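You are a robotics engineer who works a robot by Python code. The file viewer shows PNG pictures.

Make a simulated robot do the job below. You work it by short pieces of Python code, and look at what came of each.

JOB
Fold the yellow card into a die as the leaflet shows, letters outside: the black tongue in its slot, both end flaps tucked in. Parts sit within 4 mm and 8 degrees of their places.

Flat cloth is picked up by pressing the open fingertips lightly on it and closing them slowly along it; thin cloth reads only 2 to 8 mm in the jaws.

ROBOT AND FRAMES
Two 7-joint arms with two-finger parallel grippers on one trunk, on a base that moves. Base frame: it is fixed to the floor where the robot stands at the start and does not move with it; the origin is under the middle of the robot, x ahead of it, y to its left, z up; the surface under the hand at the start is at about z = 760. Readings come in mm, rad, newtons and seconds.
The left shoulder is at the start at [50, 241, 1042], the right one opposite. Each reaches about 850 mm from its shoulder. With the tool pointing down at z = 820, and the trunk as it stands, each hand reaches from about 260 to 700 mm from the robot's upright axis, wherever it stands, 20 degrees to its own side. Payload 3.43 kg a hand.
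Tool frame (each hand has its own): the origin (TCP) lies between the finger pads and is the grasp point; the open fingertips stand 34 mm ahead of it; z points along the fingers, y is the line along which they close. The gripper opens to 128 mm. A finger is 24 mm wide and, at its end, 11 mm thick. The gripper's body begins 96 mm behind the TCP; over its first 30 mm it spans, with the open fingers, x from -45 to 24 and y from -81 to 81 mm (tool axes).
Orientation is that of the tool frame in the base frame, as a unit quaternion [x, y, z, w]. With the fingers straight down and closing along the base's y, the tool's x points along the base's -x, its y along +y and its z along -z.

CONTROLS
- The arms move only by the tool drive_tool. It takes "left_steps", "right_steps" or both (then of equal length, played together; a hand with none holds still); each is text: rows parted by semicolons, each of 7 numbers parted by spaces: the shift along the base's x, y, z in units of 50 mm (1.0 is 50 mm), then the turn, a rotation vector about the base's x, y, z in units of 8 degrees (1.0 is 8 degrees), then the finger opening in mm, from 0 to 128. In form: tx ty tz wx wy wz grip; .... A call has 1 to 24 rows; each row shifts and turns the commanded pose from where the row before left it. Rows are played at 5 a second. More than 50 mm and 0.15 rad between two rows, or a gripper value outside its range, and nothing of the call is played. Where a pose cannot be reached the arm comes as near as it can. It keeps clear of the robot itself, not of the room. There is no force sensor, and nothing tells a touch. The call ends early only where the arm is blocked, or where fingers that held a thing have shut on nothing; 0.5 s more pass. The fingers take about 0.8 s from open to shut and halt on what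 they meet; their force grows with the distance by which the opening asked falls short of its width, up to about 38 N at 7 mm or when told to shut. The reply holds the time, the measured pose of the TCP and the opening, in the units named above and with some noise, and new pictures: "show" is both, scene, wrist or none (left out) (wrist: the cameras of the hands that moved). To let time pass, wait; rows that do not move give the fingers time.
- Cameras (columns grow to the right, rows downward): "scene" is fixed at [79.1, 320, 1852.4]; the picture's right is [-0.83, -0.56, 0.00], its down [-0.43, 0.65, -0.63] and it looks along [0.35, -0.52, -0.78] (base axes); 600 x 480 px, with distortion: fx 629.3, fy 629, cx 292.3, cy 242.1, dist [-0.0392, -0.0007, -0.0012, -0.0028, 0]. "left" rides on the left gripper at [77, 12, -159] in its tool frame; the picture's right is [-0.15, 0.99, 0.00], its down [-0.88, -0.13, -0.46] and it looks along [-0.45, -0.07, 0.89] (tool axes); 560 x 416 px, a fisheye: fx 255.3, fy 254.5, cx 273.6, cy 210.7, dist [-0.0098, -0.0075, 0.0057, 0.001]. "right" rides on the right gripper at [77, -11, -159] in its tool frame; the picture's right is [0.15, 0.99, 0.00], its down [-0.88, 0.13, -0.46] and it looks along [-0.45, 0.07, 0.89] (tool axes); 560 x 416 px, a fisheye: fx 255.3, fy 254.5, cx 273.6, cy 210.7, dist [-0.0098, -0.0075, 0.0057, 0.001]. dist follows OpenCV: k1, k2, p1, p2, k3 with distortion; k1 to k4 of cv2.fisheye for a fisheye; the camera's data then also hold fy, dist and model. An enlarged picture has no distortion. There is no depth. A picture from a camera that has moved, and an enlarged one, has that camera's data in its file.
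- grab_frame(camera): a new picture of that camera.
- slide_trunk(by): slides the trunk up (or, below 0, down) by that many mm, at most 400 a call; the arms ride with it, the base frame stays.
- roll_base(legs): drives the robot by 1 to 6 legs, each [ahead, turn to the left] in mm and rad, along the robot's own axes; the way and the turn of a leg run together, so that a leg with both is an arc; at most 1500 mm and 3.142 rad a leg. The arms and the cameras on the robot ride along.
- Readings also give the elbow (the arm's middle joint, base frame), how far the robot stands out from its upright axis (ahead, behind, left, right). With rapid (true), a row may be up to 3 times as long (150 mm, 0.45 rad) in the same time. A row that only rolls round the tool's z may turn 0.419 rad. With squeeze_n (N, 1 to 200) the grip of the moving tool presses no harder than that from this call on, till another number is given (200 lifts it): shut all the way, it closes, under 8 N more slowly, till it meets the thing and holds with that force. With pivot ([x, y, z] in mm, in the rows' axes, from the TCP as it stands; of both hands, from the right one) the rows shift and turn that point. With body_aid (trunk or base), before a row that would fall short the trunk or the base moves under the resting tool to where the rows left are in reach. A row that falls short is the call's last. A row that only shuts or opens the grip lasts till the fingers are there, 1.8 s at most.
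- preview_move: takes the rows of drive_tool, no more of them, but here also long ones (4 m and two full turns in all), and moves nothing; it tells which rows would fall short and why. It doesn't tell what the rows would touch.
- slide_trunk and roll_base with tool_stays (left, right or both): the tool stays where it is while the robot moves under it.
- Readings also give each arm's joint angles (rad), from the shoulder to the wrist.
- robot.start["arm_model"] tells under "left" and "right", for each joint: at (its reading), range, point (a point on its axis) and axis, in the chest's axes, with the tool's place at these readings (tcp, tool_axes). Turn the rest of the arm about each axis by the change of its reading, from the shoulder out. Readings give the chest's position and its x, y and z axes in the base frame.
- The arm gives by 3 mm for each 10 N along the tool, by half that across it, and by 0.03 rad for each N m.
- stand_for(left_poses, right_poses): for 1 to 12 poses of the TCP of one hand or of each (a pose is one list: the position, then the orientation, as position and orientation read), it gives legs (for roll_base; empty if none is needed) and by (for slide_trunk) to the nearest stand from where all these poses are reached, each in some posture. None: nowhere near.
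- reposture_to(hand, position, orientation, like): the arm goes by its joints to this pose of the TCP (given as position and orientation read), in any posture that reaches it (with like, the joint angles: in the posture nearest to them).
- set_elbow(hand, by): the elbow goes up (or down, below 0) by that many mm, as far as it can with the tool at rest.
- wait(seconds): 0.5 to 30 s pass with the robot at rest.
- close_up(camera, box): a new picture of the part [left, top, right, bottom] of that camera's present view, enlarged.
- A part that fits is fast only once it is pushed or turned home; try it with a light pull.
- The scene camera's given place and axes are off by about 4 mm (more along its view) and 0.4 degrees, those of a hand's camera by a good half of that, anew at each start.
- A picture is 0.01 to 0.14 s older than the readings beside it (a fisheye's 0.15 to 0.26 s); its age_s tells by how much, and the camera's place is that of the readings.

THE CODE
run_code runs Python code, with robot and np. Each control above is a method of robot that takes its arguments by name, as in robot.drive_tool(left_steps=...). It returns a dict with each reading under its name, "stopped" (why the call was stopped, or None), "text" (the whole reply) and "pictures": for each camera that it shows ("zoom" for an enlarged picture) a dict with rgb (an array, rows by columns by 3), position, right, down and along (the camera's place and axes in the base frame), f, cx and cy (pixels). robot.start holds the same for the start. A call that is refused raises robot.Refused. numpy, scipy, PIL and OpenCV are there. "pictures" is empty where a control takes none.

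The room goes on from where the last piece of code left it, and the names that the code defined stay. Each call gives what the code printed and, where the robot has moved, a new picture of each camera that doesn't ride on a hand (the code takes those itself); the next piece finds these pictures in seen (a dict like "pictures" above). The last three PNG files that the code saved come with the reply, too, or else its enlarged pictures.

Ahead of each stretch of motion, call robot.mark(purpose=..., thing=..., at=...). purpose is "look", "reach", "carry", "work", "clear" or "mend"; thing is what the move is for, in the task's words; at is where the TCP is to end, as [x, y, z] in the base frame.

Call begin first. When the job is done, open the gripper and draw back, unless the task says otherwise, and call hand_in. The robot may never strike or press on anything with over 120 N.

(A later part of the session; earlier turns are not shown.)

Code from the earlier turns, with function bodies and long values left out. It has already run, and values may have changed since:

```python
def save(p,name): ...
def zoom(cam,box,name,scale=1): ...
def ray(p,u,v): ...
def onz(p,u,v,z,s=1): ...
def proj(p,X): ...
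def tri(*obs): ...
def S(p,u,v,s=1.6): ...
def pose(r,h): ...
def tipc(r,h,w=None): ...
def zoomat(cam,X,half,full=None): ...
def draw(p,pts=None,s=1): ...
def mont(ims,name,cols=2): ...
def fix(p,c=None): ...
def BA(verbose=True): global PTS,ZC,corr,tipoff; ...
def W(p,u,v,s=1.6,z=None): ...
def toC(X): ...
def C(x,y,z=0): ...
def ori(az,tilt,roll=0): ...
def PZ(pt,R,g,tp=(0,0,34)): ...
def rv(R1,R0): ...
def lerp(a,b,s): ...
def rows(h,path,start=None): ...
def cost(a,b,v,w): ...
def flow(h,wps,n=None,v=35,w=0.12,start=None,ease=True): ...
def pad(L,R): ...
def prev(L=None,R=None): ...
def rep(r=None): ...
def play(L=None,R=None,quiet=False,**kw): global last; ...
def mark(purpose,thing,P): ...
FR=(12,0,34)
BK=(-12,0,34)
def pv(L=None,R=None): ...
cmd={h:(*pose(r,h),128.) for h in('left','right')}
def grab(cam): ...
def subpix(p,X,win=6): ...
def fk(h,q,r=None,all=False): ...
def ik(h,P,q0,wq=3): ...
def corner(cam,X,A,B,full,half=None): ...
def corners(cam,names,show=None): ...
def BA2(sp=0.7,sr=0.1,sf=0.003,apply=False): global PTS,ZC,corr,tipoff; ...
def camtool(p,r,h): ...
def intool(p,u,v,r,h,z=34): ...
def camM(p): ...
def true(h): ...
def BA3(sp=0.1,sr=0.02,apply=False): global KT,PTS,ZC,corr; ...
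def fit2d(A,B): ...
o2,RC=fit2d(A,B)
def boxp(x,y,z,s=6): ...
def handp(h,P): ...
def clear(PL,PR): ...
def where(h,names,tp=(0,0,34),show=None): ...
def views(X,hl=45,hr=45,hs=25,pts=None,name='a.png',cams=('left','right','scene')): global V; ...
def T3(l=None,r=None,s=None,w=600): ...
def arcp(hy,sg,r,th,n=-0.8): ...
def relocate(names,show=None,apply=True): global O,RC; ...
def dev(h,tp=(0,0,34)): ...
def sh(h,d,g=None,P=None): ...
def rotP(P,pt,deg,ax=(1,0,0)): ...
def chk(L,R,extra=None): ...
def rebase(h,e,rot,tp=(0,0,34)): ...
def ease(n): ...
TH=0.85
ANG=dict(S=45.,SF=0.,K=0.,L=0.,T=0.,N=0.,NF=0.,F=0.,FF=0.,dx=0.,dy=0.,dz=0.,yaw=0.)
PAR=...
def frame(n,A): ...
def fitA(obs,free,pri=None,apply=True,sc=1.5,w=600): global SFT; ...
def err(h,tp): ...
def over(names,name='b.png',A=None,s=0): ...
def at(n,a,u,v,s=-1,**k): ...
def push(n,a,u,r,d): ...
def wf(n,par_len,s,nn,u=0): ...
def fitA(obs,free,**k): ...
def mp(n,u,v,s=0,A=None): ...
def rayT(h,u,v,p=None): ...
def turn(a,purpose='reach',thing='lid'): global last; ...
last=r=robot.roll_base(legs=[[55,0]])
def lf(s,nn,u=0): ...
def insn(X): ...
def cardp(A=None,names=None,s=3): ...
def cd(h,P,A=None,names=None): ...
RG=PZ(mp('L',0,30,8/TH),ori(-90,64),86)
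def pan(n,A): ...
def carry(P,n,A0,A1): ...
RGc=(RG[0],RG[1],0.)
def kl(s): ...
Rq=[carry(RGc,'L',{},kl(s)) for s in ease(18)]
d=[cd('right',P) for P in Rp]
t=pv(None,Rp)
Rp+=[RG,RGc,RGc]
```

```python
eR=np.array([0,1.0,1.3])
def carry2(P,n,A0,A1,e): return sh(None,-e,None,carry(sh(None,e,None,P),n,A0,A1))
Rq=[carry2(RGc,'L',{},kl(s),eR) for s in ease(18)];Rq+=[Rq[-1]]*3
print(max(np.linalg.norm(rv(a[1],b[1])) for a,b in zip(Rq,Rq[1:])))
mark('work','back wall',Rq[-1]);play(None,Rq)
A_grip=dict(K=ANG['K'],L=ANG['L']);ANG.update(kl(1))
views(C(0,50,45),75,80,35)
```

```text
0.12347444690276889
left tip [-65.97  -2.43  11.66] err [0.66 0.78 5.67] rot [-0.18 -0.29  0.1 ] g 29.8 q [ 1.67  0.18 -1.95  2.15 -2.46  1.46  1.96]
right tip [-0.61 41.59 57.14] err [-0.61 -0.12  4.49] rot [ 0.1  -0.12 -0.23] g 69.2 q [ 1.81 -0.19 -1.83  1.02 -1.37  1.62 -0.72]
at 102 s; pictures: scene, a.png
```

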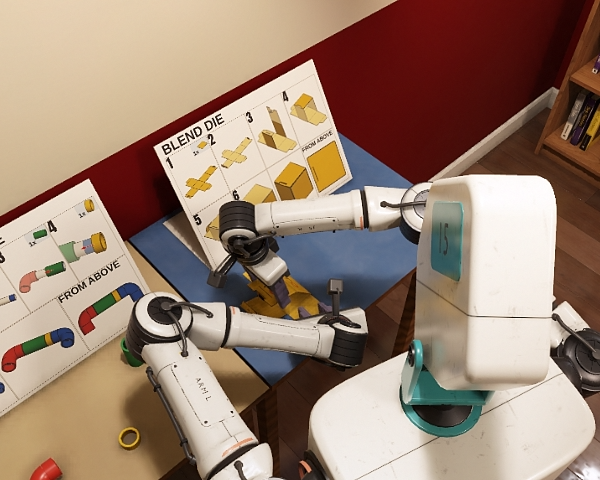

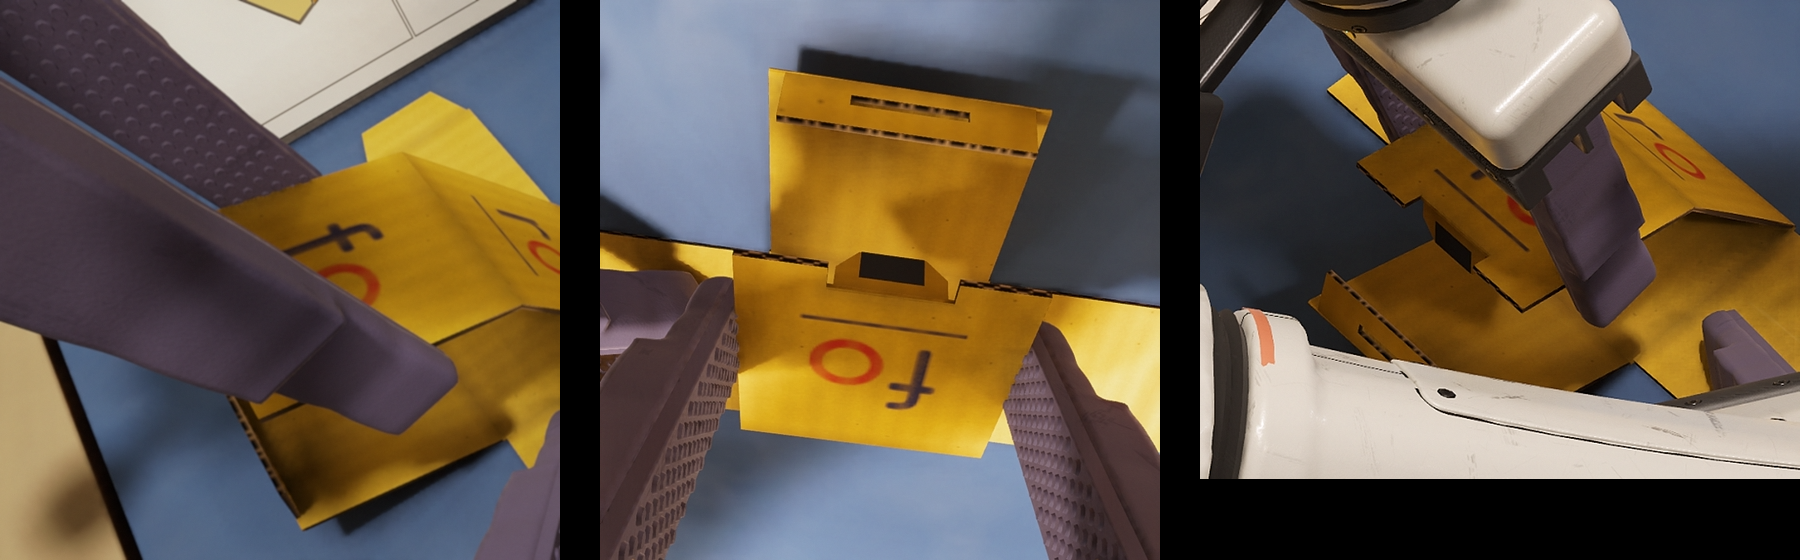

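```python
def mix(A,B,s): return {k:A[k]+(B[k]-A[k])*s for k in B}
A1=dict(kl(1));A2=dict(K=60.,L=84.)
Rp=[carry2(RGc,'L',A_grip,mix(A1,A2,s),eR) for s in ease(8)]
mark('work','back wall',Rp[-1]);play(None,Rp,quiet=True);ANG.update(A2)
RG2=PZ(mp('L',0,30,3/TH),ori(-90,58),88)
Rp=[sh('right',(0,0,0),88)]*2;Rp+=flow('right',[RG2],start=Rp[-1],w=0.12);Rp+=[RG2]*3
chk(None,Rp);t=pv(None,Rp);print(t);assert 'every' in t
mark('reach','lid',RG2);play(None,Rp)
views(C(0,-25,70),80,90,40)
```

```text
{'all': 51.0, 'body': 61.0, 'zL': 66.0, 'zR': 108.0} pipes 131 leaflet 85 rows 13
every row is in reach
left tip [-66.21  -2.58  11.68] err [0.43 0.63 5.69] rot [-0.21 -0.33 -0.17] g 29.8 q [ 1.67  0.18 -1.95  2.15 -2.46  1.46  1.96]
right tip [ -0.64 -43.84  78.98] err [-0.64  0.13  2.  ] rot [-0.12 -0.06 -0.38] g 87.7 q [ 1.36  0.53 -1.36  1.02 -0.78  1.43 -1.49]
at 107 s; pictures: scene, a.png
```

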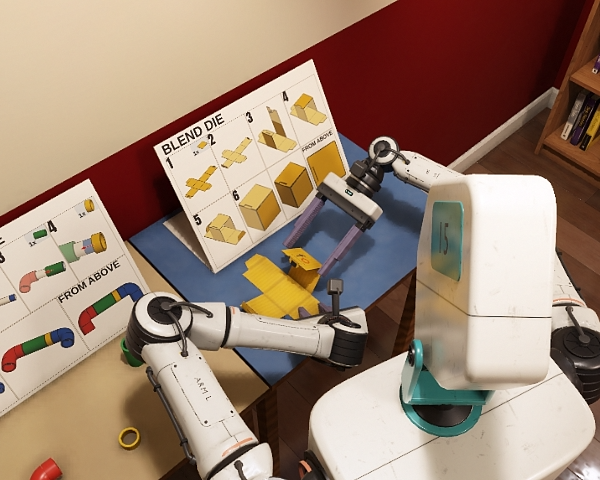

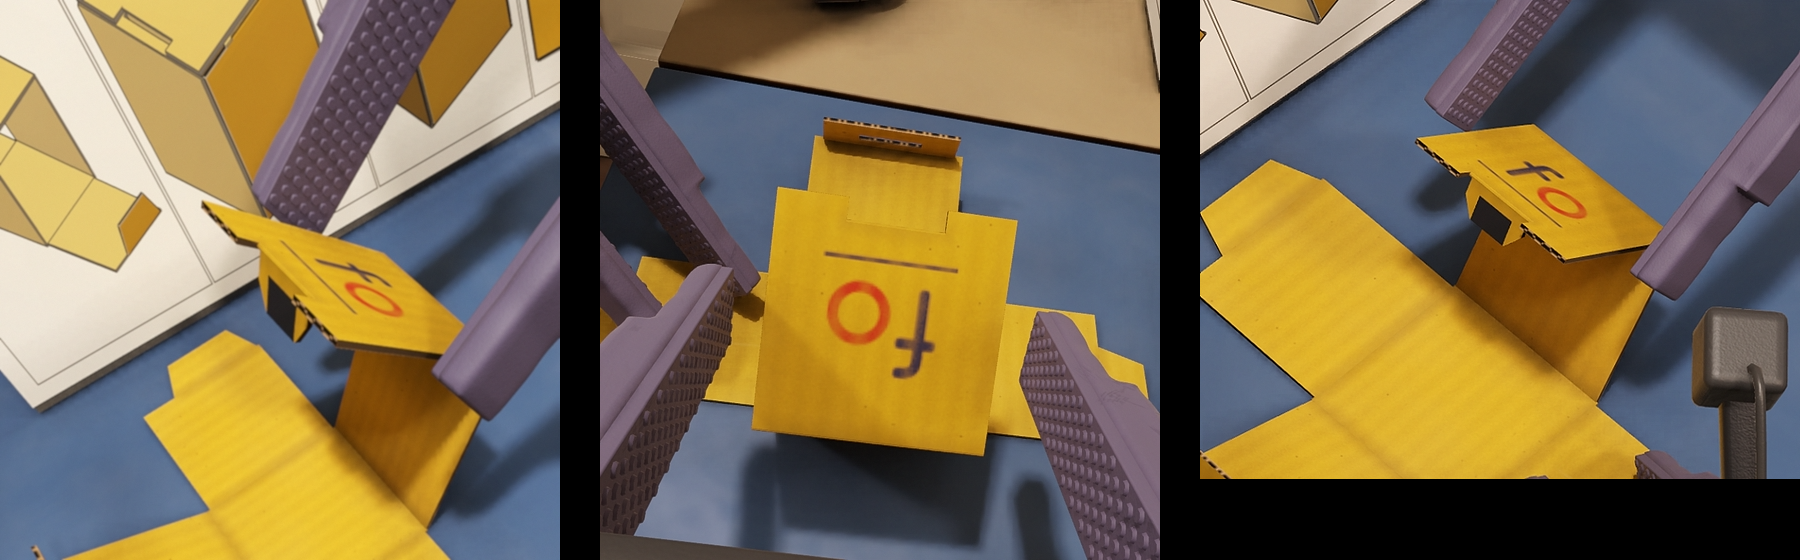

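```python
fitA([((203,201),('L',35,70.3,-1)),((336,342),('L',-35,70.3,-1)),((429,528),('K',-35,.8,1)),((144,418),('F',33.5,67.7,1)),
((778,187),('L',-35,70.3,-1)),((1018,221),('L',35,70.3,-1)),((752,429),('L',-35,-.5,-1)),((983,457),('L',35,-.5,-1)),
((1415,139),('L',35,70.3,-1)),((1564,258),('L',-35,70.3,-1)),((1535,124),('L',35,-.5,-1)),((1600,402),('K',-35,.8,1))],['L','K','dx','dy','yaw'])
e=err('right',(0,0,34))
views(C(*mp('T',0,4)),32,45,16,cams=('left','scene'))
```

```text
{'L': '85.0+-0.4', 'K': '58.4+-0.3', 'dx': '-0.8+-0.4', 'dy': '-1.4+-0.4', 'yaw': '0.4+-0.1'} res [0.71 0.55 0.53 0.85 0.14 0.22 0.26 0.18 0.42 0.93 0.25 1.05]
{'left': array([-0.26,  0.88, -1.38]), 'right': array([-1.05, -0.85, -1.51]), 'scene': array([ 0.05, -0.  , -0.03])}
right pt [ -0.81 -43.41  78.53] minus cmd [-0.81  0.56  1.55]
at 107 s; pictures: a.png
```

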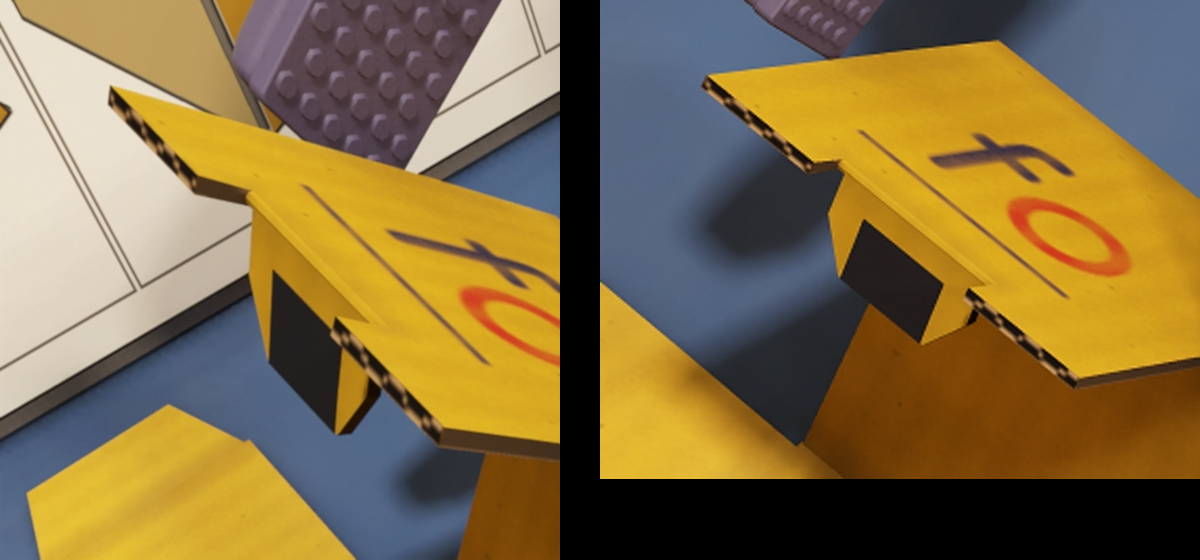

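```python
def onx(c,u,v,x,n='L',A=None,w=600):
    k=list(V).index(c);o,d=ray(V[c],u-k*w,v);o=o+SFT.get(c,0);o0,R=pan(n,A or ANG);o=(o-o0)@R;d=d@R
    return o+d*(x-o[0])/d[0]
for c,pts in[('left',[(274,269,7.55),(269,361,7.55),(335,432,-7.55),(111,87,35),(108,103,35),(199,178,14.5),(194,192,14.5),(337,317,-14.5),(371,323,-14.5),(443,430,-35),(438,445,-35),(559,443,-35)]),
 ('scene',[(864,218,7.55),(840,278,7.55),(943,286,-7.55),(921,344,-7.55),(708,74,35),(1000,41,35),(1078,379,-35),(1073,389,-35),(991,286,-14.5)])]:
    print(c)
    for q in pts: print(q,onx(c,*q))
```

```text
left
(274, 269, 7.55) [ 7.55 63.12 -3.95]
(269, 361, 7.55) [  7.55  61.37 -13.64]
(335, 432, -7.55) [ -7.55  61.33 -13.7 ]
(111, 87, 35) [35.   69.76  0.87]
(108, 103, 35) [35.  69.9 -0.7]
(199, 178, 14.5) [14.5  69.71  0.73]
(194, 192, 14.5) [14.5  70.04 -0.68]
(337, 317, -14.5) [-14.5   69.76   0.89]
(371, 323, -14.5) [-14.5   65.52   0.93]
(443, 430, -35) [-35.    70.08   0.69]
(438, 445, -35) [-35.    70.14  -0.77]
(559, 443, -35) [-35.    54.65   0.93]
scene
(864, 218, 7.55) [ 7.55 63.74 -3.44]
(840, 278, 7.55) [  7.55  61.86 -13.45]
(943, 286, -7.55) [-7.55 63.66 -3.89]
(921, 344, -7.55) [ -7.55  61.42 -13.61]
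(708, 74, 35) [35.   70.24  1.59]
(1000, 41, 35) [35.   -0.14  0.51]
(1078, 379, -35) [-35.    70.93   1.5 ]
(1073, 389, -35) [-35.    70.83  -0.12]
(991, 286, -14.5) [-14.5   65.01   1.18]
at 107 s; pictures: none, as the robot has not moved
```

```python
ANG.update(T=100.5);PAR['T']=('L',63.3);TH=0.8;ZM=1.2
eR=np.array([-0.5,0.6,1.4])
RG2=sh('right',(0,1.0,-3.3));RG2c=(RG2[0],RG2[1],0.)
mark('reach','lid',RG2);play(None,[sh('right',(0,0,0),80,RG2),RG2c,RG2c],quiet=True,squeeze_n=25);print(last['right_gripper_width'])
A_grip=dict(K=ANG['K'],L=ANG['L']);A2=dict(K=90.,L=58.)
Rp=[carry2(RG2c,'L',A_grip,mix(A_grip,A2,s),eR) for s in ease(6)];Rp+=[sh(None,(0,0,-1.8),None,Rp[-1])]
mark('work','back wall',Rp[-1]);play(None,Rp);ANG.update(A2)
LS=ori(90,42)
Lp=flow('left',[PZ((-76,8,22),ori(147,45),25,BK),PZ((-62,85,42),ori(115,44),0,FR),PZ((-25,116,34),ori(95,42),0,FR),PZ((-1,106,22),LS,0,FR)],w=0.11,v=28);Lp+=[Lp[-1]]*2
d=[cd('left',P) for P in Lp];print(d);chk(Lp,None);t=pv(Lp);print(t)
Lq=[PZ(at('S',a,0,r),LS,0,FR) for a,r in[(24,63),(34,59),(46,56),(60,54),(76,54),(92,54),(106,54),(118,54),(127,54),(133,54),(135,54)]]
chk(Lq,None);print([cd('left',P,None,['L','T','K']) for P in Lq]);print(pv(Lp[-4:]+Lq))
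```

```text
68.9
left tip [-66.28  -2.7   11.68] err [0.35 0.51 5.69] rot [-0.21 -0.33 -0.17] g 29.8 q [ 1.67  0.18 -1.95  2.15 -2.46  1.46  1.96]
right tip [-0.92 -4.28 83.62] err [-0.62  0.95  3.87] rot [-0.12  0.12 -0.23] g 68.9 q [ 1.42  0.5  -1.43  1.14 -0.81  1.33 -1.37]
[16.5, 21.2, 21.8, 24.5, 21.9, 19.9, 10.6, 10.7, 16.4, 16.1, 9.9, 9.9, 9.9]
{'all': 59.0, 'body': 122.0, 'zL': 80.0, 'zR': 121.0} pipes 44 leaflet 89 rows 13
every row is in reach
{'all': 26.0, 'body': 91.0, 'zL': 85.0, 'zR': 121.0} pipes 52 leaflet 90 rows 11
[95.5, 84.2, 71.9, 58.7, 44.5, 32.2, 23.7, 18.7, 16.3, 15.4, 15.3]
every row is in reach
at 111 s; pictures: scene
```

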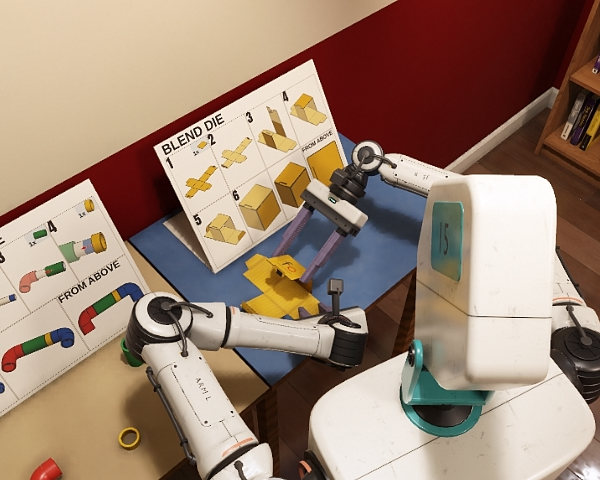

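```python
mark('reach','slot wall',Lp[-1]);play(Lp)
views(C(0,40,25),100,100,50)
relocate(['fS','nS','nfS','nfK','ffS'],'c.png',apply=False)
```

```text
left tip [ -0.59 112.99  17.23] err [ 0.41 -1.93  3.26] rot [0.15 0.06 0.16] g 0.0 q [ 1.82  0.98 -2.1   1.94 -1.13  0.56 -0.61]
right tip [-0.62 -4.61 83.64] err [-0.33  0.61  3.9 ] rot [-0.07  0.02 -0.18] g 68.9 q [ 1.42  0.5  -1.43  1.14 -0.81  1.33 -1.37]
card moved [-0.29 -0.76  0.  ] 0.12 res 0.41 ['fS', 'nS', 'nfS', 'nfK', 'ffS']
at 113 s; pictures: scene, a.png, c.png
```

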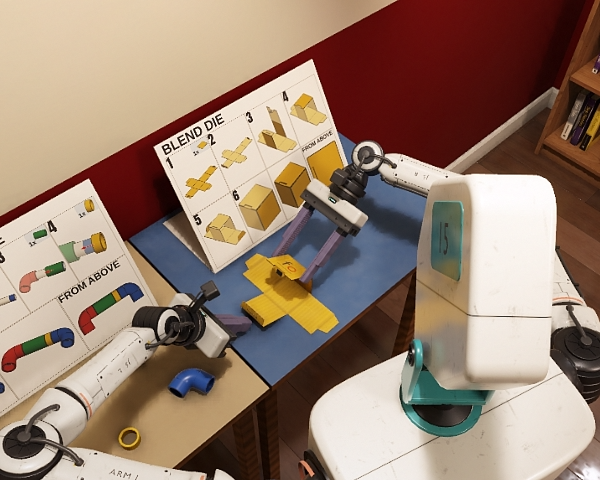

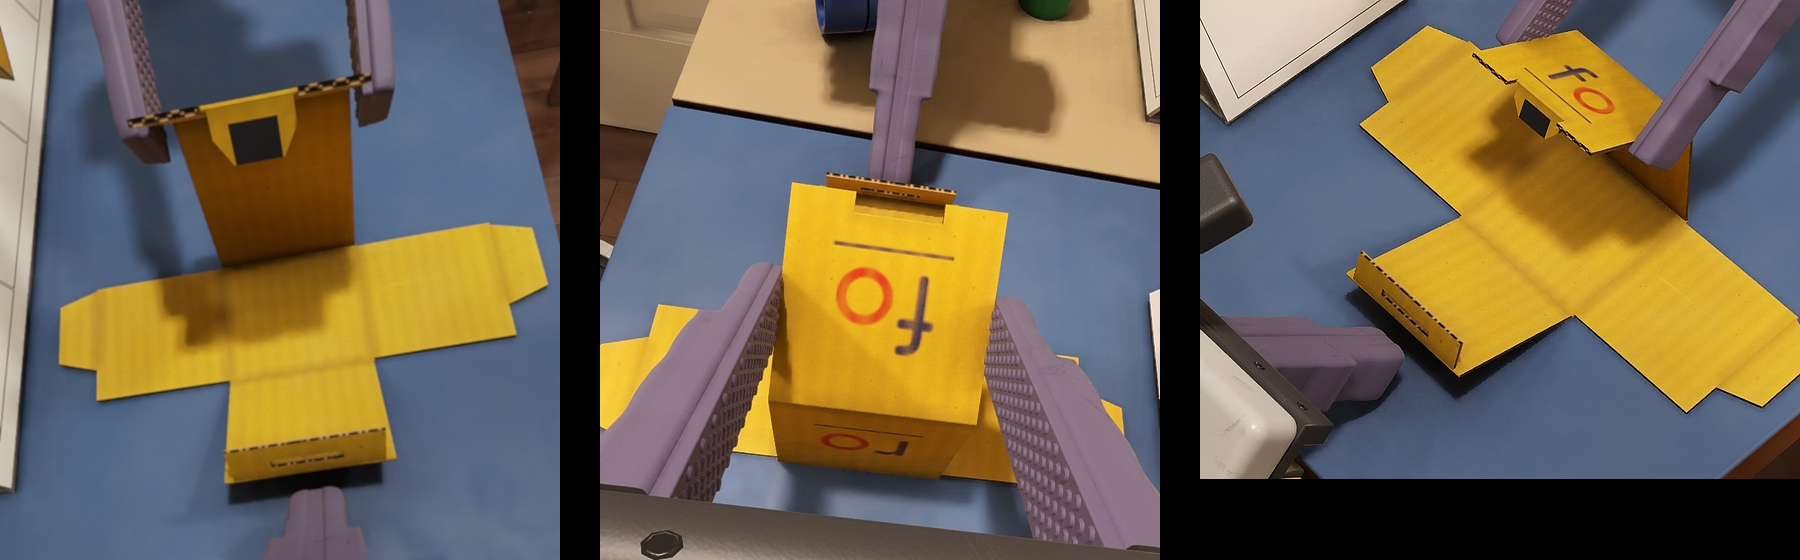

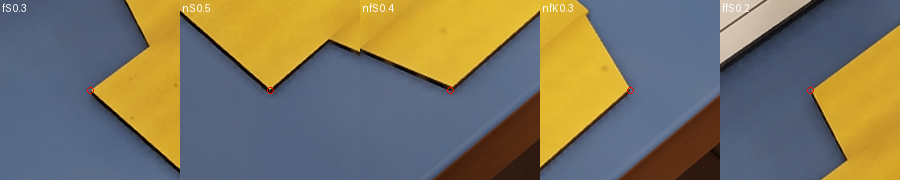

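```python
ANG.update(dx=-0.4,dy=-0.9,yaw=0.15)
Lq=[PZ((-0.5,100,19),LS,0,FR),PZ((-0.5,94,20),LS,0,FR)]+[PZ(at('S',a,0,r),LS,0,FR) for a,r in[(28,57),(40,55),(54,54),(70,54),(86,54),(100,54),(112,54),(122,54),(128,54),(131,54)]];Lq+=[Lq[-1]]*2
Rp=[sh('right',(0,0,-1.2))]
mark('work','slot wall',Lq[-1]);play(Lq,Rp)
views(C(0,10,35),90,100,45)
```

```text
left tip [-0.13  8.8  35.53] err [0.27 0.61 1.08] rot [0.15 0.06 0.16] g 0.0 q [ 1.85  0.64 -2.08  1.79 -1.15  0.49 -0.37]
right tip [-0.1  -3.51 79.66] err [0.2  1.72 1.11] rot [-0.25  0.04  0.11] g 68.9 q [ 1.42  0.49 -1.43  1.13 -0.82  1.33 -1.38]
at 116 s; pictures: scene, a.png
```

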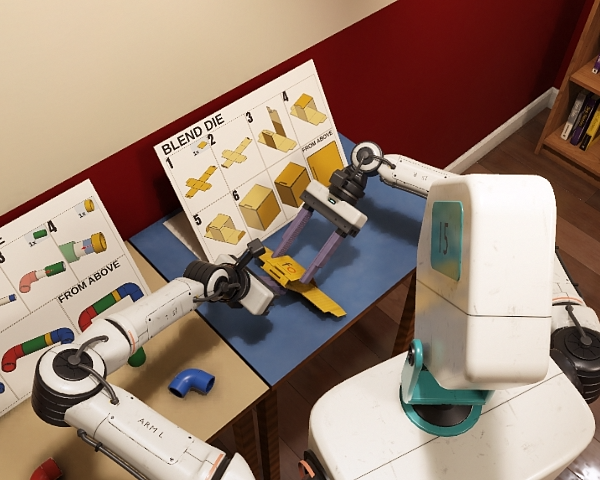

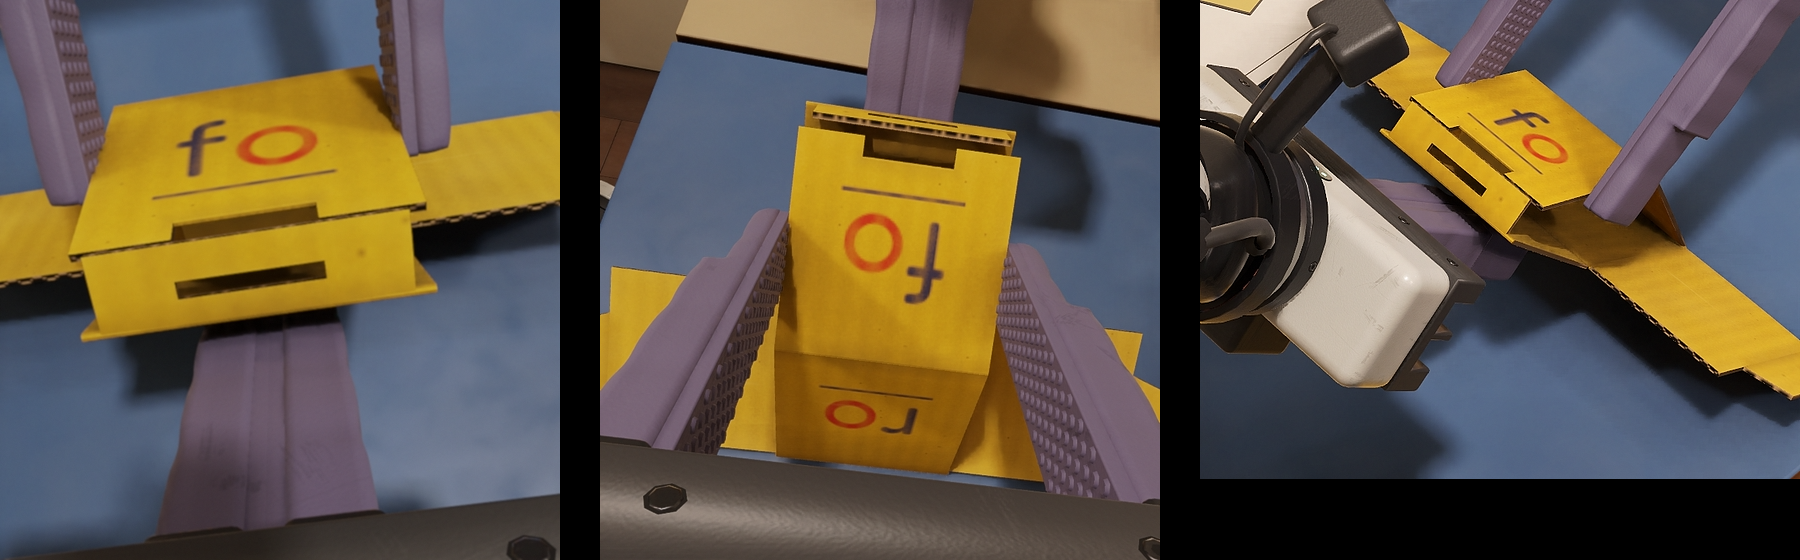

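```python
Lp=flow('left',[PZ((-0.5,45,42),LS,0,FR),PZ((-0.5,85,22),LS,0,FR),PZ((-0.5,106,20),LS,0,FR)],n=8)
A2=dict(K=60.,L=85.)
Rp=[sh('right',(0,0,3)),sh('right',(0,0,5))];Rp+=[Rp[-1]]*2
Rp+=flow('right',[sh(None,(0,0,1.5),None,carry2(RG2c,'L',A_grip,dict(K=75,L=71),eR)),sh(None,(0,0,0.5),None,RG2c)],n=6,start=Rp[-1]);Rp+=[Rp[-1]]*2
mark('mend','yellow card',Lp[-1]);play(Lp,Rp)
views(C(0,10,35),110,110,55)
```

```text
left tip [ -2.41 113.82  15.23] err [-1.91 -1.1   3.26] rot [0.15 0.06 0.16] g 0.0 q [ 1.8   0.99 -2.09  1.94 -1.15  0.56 -0.61]
right tip [  1.56 -41.96  76.4 ] err [1.56 1.   2.22] rot [-0.08  0.22 -0.04] g 68.9 q [ 1.37  0.52 -1.38  1.   -0.76  1.43 -1.5 ]
at 119 s; pictures: scene, a.png
```

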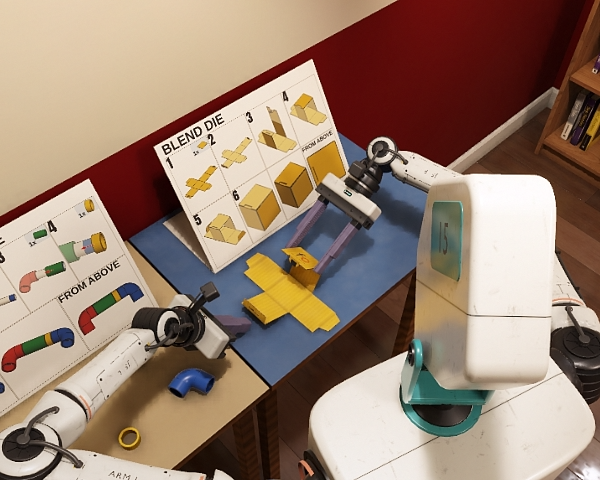

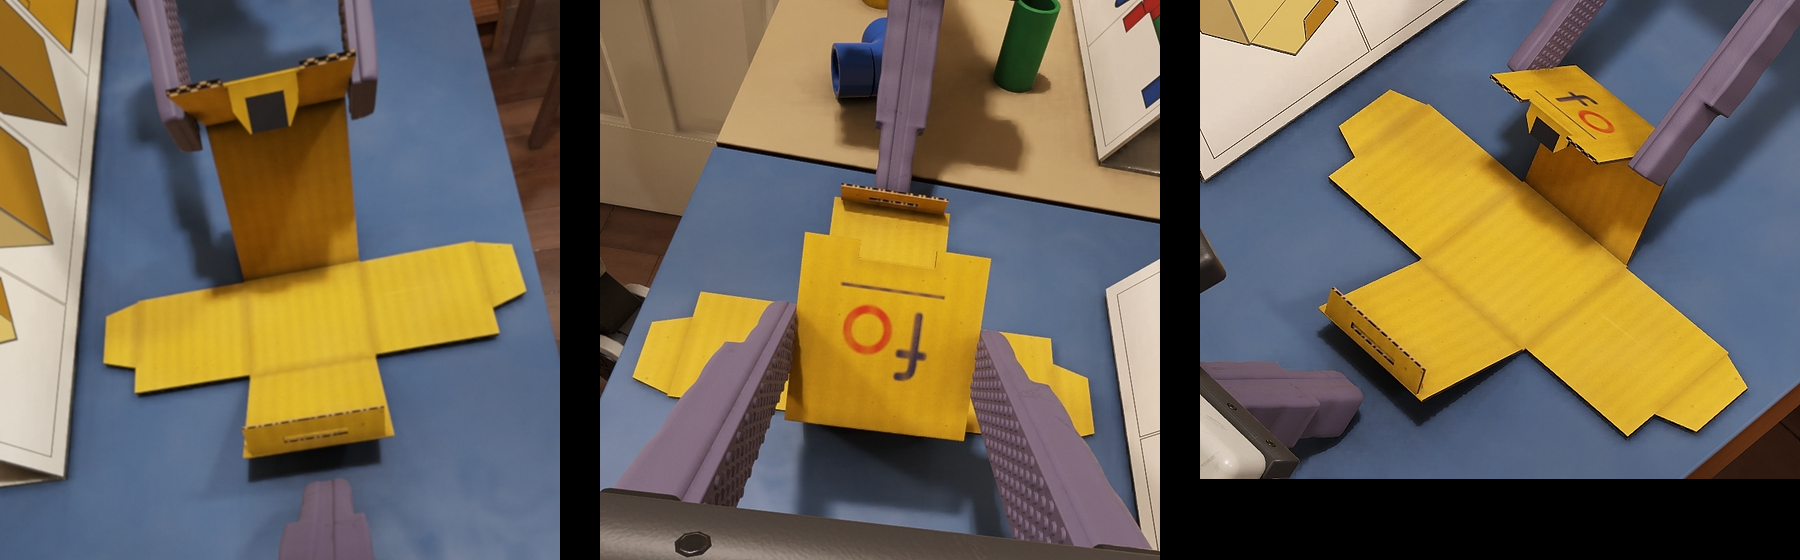

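```python
ANG.update(K=59.,L=85.)
RH=ori(-90,48)
Rp=[sh('right',(0,0,-0.5),112)]*2;Rp+=flow('right',[PZ((0,-16,14),RH,112,BK),PZ((0,-12,-2.5),RH,112,BK)],n=6,start=Rp[-1]);Rp+=[Rp[-1]]
print([cd('right',P,None,['K','L','T']) for P in Rp]);chk(None,Rp)
mark('reach','end panels',Rp[-1]);play(None,Rp,quiet=True)
relocate(['fS','nS','nfS','nfK','ffS'],'c.png');ANG.update(dx=0.,dy=0.,yaw=0.)
Lq=[PZ((0,100,19),LS,0,FR),PZ((0,94,20),LS,0,FR)]+[PZ(at('S',a,0,r),LS,0,FR) for a,r in[(28,57),(40,55),(54,54),(70,54),(86,54),(100,54),(112,54),(122,54),(128,54),(131,54)]];Lq+=[Lq[-1]]*2
chk(Lq,None)
mark('work','slot wall',Lq[-1]);play(Lq)
views(C(0,10,35),90,100,45)
```

```text
[20.7, 20.7, 20.7, 20.7, 20.7, 20.7, 20.7, 20.8, 20.8]
{'all': 111.0, 'body': 207.0, 'zL': 78.0, 'zR': 60.0} pipes 42 leaflet 72 rows 9
card moved [-0.46 -2.71  0.  ] 0.47 res 0.39 ['fS', 'nS', 'nfS', 'nfK', 'ffS']
{'all': 47.0, 'body': 107.0, 'zL': 77.0, 'zR': 60.0} pipes 44 leaflet 72 rows 14
left tip [-0.63  9.75 35.51] err [-0.7   0.66  1.06] rot [ 0.19 -0.06  0.3 ] g 0.0 q [ 1.85  0.63 -2.08  1.79 -1.16  0.48 -0.36]
right tip [ 1.33  0.67 12.76] err [0.88 1.94 6.35] rot [ 0.36 -0.04  0.07] g 112.2 q [ 1.35  0.46 -1.47  1.11 -0.92  1.26 -1.41]
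at 124 s; pictures: scene, c.png, a.png
```

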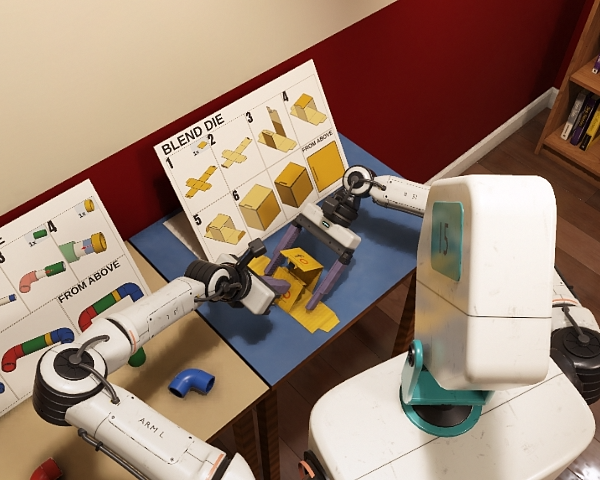

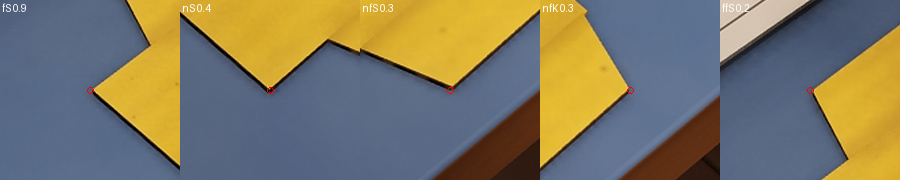

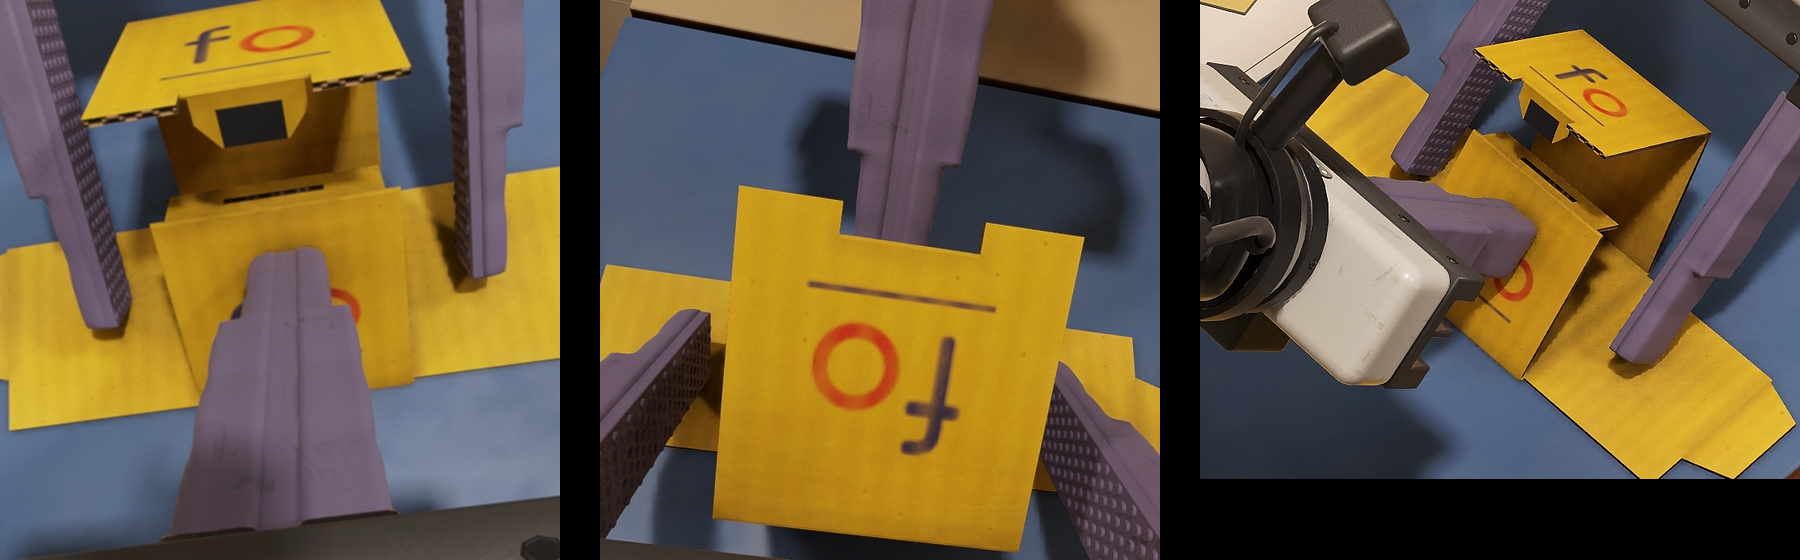

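```python
ANG.update(S=64.)
LG=PZ(mp('S',0,36,6/TH),ori(90,66),90)
Lp=[PZ(at('S',a,0,54),ori(90,t),g,FR) for a,t,g in[(122,44,0),(105,49,0),(85,55,0),(68,61,0),(54,66,0),(50,66,90),(50,66,90),(50,66,90)]]
Lp+=flow('left',[LG],n=4,start=Lp[-1]);Lp+=[LG]*2
print([cd('left',P) for P in Lp]);chk(Lp,None);t=pv(Lp);print(t);assert 'every' in t
mark('reach','slot wall',LG);play(Lp)
views(C(0,40,40),90,100,45,cams=('left','scene'))
```

```text
[1.3, 0.6, 0.4, 0.6, 10.2, 17.1, 17.1, 17.1, 12.5, 10.1, 10.0, 10.0, 10.0, 10.0]
{'all': 43.0, 'body': 109.0, 'zL': 43.0, 'zR': 60.0} pipes 9 leaflet 72 rows 14
every row is in reach
left tip [ 0.48 45.49 38.77] err [0.48 0.11 2.59] rot [-0.09 -0.07 -0.06] g 90.1 q [ 1.27  0.99 -1.63  1.86 -0.79  0.37 -1.14]
right tip [ 1.33  0.67 12.76] err [0.88 1.94 6.35] rot [ 0.36 -0.04  0.07] g 112.2 q [ 1.35  0.46 -1.47  1.11 -0.92  1.26 -1.41]
at 127 s; pictures: scene, a.png
```

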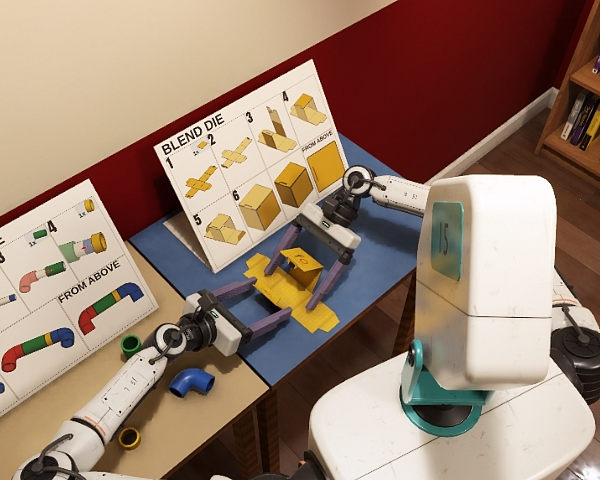

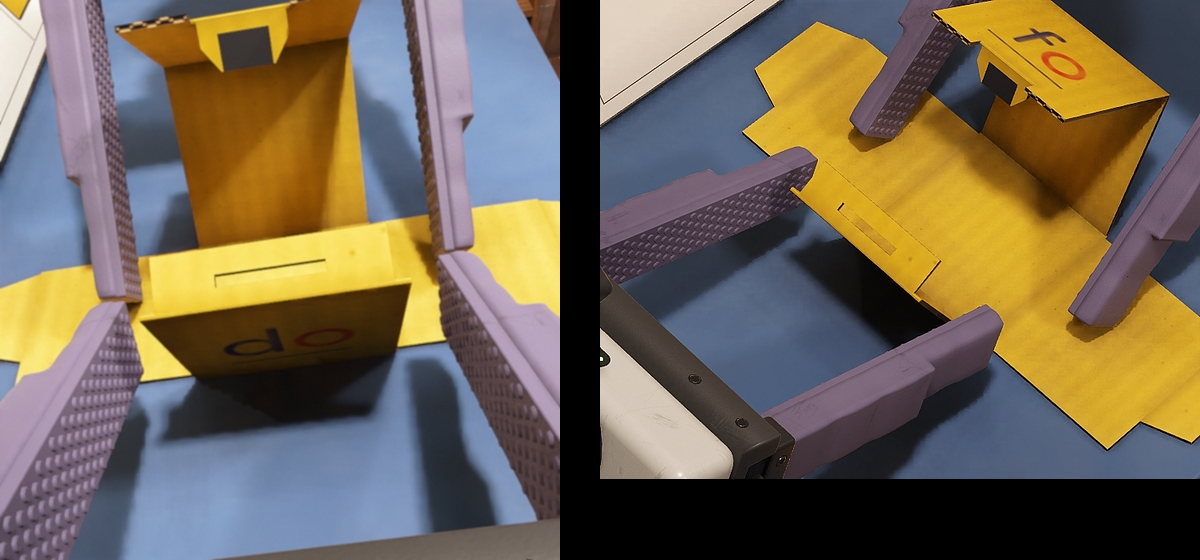

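```python
fitA([((141,322),('S',35,68.5,-1)),((411,283),('S',-35,68.5,-1)),((150,256),('SF',31,15.5,-1)),((386,223),('SF',-31,15.5,-1)),((199,381),('S',35,0,-1)),((116,24),('L',35,70.3,-1)),((368,222),('K',-35,.8,1)),
((789,188),('S',35,68.5,-1)),((919,302),('S',-35,68.5,-1)),((938,262),('SF',-31,15.5,-1)),((932,11),('L',35,70.3,-1)),((1061,118),('L',-35,70.3,-1)),((1169,97),('L',-35,-.5,-1)),((1106,448),('N',33.5,67.7,1))],['S','SF','K','L','dx','dy'])
eL=err('left',(0,0,34));assert 55<ANG['S']<72 and np.linalg.norm(eL)<4
LGc=sh('left',(-eL[0]+ANG['dx'],0,0),0)
mark('reach','slot wall',LGc);play([LGc,LGc],quiet=True,squeeze_n=25);print(last['left_gripper_width'])
S_grip=dict(S=ANG['S'])
Lp=[carry2(LGc,'S',S_grip,mix(S_grip,dict(S=90.),s),eL) for s in ease(6)];ANG.update(S=90.)
RG2=PZ(mp('L',0,31,6.5/TH)-eR,ori(-90,58),86)
Rp=[cmd['right']]*5;Rp+=flow('right',[PZ((0,-18,25),ori(-90,50),100),RG2],n=6);Rp+=[RG2]*3
chk(Lp,Rp)
mark('work','slot wall',Lp[-1]);play(Lp,Rp)
views(C(0,0,60),90,100,40)
```

```text
{'S': '64.4+-0.2', 'SF': '85.0+-2.1', 'K': '63.8+-0.3', 'L': '81.0+-0.5', 'dx': '0.4+-0.4', 'dy': '-0.4+-0.4'} res [0.43 0.47 0.5  0.29 0.29 0.45 0.4  0.6  0.29 0.52 0.48 0.86 0.7  0.42]
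{'left': array([ 0.57,  0.93, -0.34]), 'scene': array([-0.02, -0.04,  0.06])}
left pt [-0.02 46.78 38.39] minus cmd [-0.02  1.39  2.2 ]
68.6
{'all': 50.0, 'body': 122.0, 'zL': 56.0, 'zR': 60.0} pipes 44 leaflet 72 rows 14
left tip [ 1.   28.02 39.94] err [ 0.6  -0.13  2.15] rot [ 0.12  0.05 -0.05] g 68.6 q [ 1.93  0.65 -2.17  1.82 -1.07  0.48 -0.42]
right tip [ -0.02 -38.57  76.51] err [-0.89 -0.74  1.33] rot [-0.06 -0.01 -0.08] g 86.1 q [ 1.36  0.51 -1.36  1.   -0.78  1.44 -1.5 ]
at 132 s; pictures: scene, a.png
```

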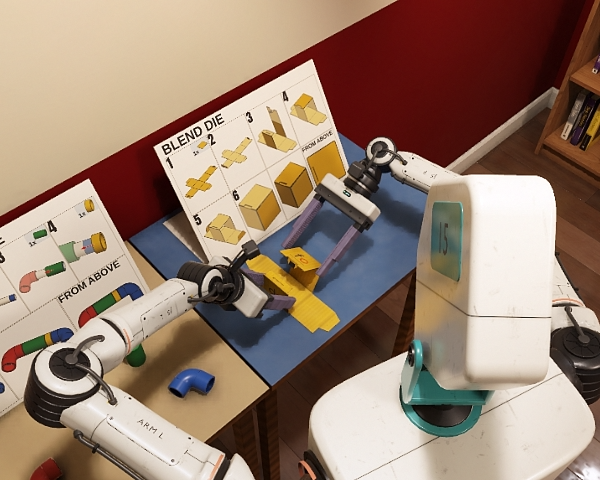

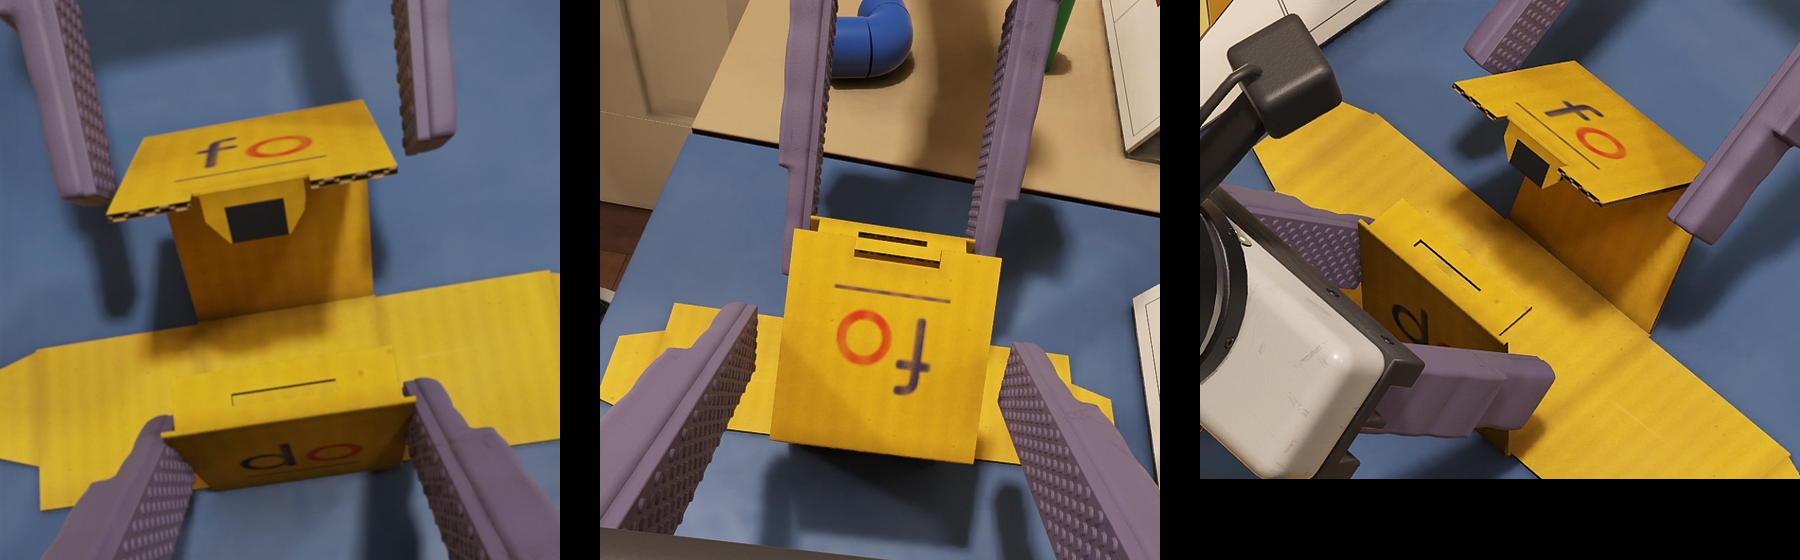

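```python
fitA([((160,435),('S',35,68.5,-1)),((416,400),('S',-35,68.5,-1)),((392,345),('SF',-31,15.5,-1)),((231,394),('SF',14.4,8.2,-1)),((336,379),('SF',-14.4,8.2,-1)),((106,215),('L',35,70.3,-1)),((398,167),('L',-35,70.3,-1)),((363,99),('L',-35,-.5,-1)),((373,296),('K',-35,.8,1)),((41,511),('F',33.5,67.7,1)),
((794,229),('L',-35,70.3,-1)),((1002,258),('L',35,70.3,-1)),((771,439),('L',-35,-.5,-1)),((975,464),('L',35,-.5,-1)),((811,216),('S',-35,68.5,-1)),((975,239),('S',35,68.5,-1)),((674,303),('N',33.5,67.7,1)),((1069,355),('F',33.5,67.7,1)),
((1358,222),('S',35,68.5,-1)),((1503,347),('S',-35,68.5,-1)),((1532,307),('SF',-31,15.5,-1)),((1452,83),('L',35,70.3,-1)),((1603,202),('L',-35,70.3,-1)),((1575,60),('L',35,-.5,-1))],['S','SF','K','L','dx','dy','yaw'])
eL=err('left',(0,0,34));eR=err('right',(0,0,34))
RG2c=sh('right',(ANG['dx']-toC(cmd['right'][0]+cmd['right'][1]@[0,0,34])[0]-eR[0],0,0),0);A_grip=dict(K=ANG['K'],L=ANG['L'])
for A in [dict(K=90,L=90),dict(K=92,L=76),dict(K=91,L=75)]:
    P=carry2(RG2c,'L',A_grip,A,eR);print(A,clear((cmd['left'][0],cmd['left'][1],69),(P[0],P[1],69)),mp('T',0,13.7,0,{**ANG,**A}),mp('SF',0,6.5,-1),cd('left',(cmd['left'][0],cmd['left'][1],69),A,['L']))
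```

```text
{'S': '90.2+-0.2', 'SF': '88.0+-2.0', 'K': '62.8+-0.2', 'L': '82.6+-0.3', 'dx': '0.6+-0.3', 'dy': '-1.0+-0.4', 'yaw': '0.4+-0.1'} res [0.59 0.23 0.1  0.23 0.12 0.1  0.44 0.51 0.14 0.13 0.48 0.14 0.41 0.42 0.39 0.17 0.3  0.53 0.34 0.9  0.38 0.34 0.69 0.38]
{'left': array([-1.86,  0.48,  0.02]), 'right': array([-0.14, -0.97, -2.1 ]), 'scene': array([ 0.08,  0.02, -0.04])}
left pt [ 0.48 28.55 38.82] minus cmd [0.09 0.39 1.03]
right pt [  0.14 -36.98  75.89] minus cmd [-0.74  0.85  0.71]
{'K': 90, 'L': 90} {'all': np.float64(24.0), 'body': np.float64(66.0), 'zL': np.float64(108.0), 'zR': np.float64(164.0)} [ 0.45 24.84 57.73] [ 0.43 27.36 70.2 ] 5.0
{'K': 92, 'L': 76} {'all': np.float64(28.0), 'body': np.float64(106.0), 'zL': np.float64(108.0), 'zR': np.float64(150.0)} [ 0.42 28.75 70.62] [ 0.43 27.36 70.2 ] 13.6
{'K': 91, 'L': 75} {'all': np.float64(30.0), 'body': np.float64(114.0), 'zL': np.float64(108.0), 'zR': np.float64(147.0)} [ 0.43 27.51 72.83] [ 0.43 27.36 70.2 ] 16.5
at 132 s; pictures: none, as the robot has not moved
```

```python
mark('reach','lid',RG2c);play(None,[RG2c,RG2c],quiet=True,squeeze_n=30);print(last['right_gripper_width'])
A2=dict(K=90.7,L=75.)
Am=dict(K=80.,L=73.)
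def bez(A,B,Cc,s): return mix(mix(A,B,s),mix(B,Cc,s),s)
print([mp('T',0,13.7,0,{**ANG,**bez(A_grip,dict(K=87.,L=66.),A2,s)})[1:].round(1).tolist() for s in ease(7)])
Rp=[carry2(RG2c,'L',A_grip,bez(A_grip,dict(K=87.,L=66.),A2,s),eR) for s in ease(7)];Rp+=[Rp[-1]]*3
mark('work','lid',Rp[-1]);play(None,Rp);ANG.update(A2)
views(C(0,28,74),62,62,22)
```

```text
68.4
[[-4.2, 87.7], [3.0, 87.7], [11.0, 86.1], [18.1, 83.1], [23.0, 79.4], [25.7, 76.0], [27.1, 73.2]]
left tip [ 0.72 27.95 39.95] err [ 0.32 -0.21  2.16] rot [0.08 0.08 0.01] g 68.6 q [ 1.93  0.65 -2.16  1.82 -1.07  0.48 -0.42]
right tip [ 0.74 -2.9  74.49] err [-0.39 -0.32  3.11] rot [ 0.12 -0.11 -0.31] g 68.4 q [ 1.56  0.45 -1.54  1.21 -0.98  1.32 -1.2 ]
at 135 s; pictures: scene, a.png
```

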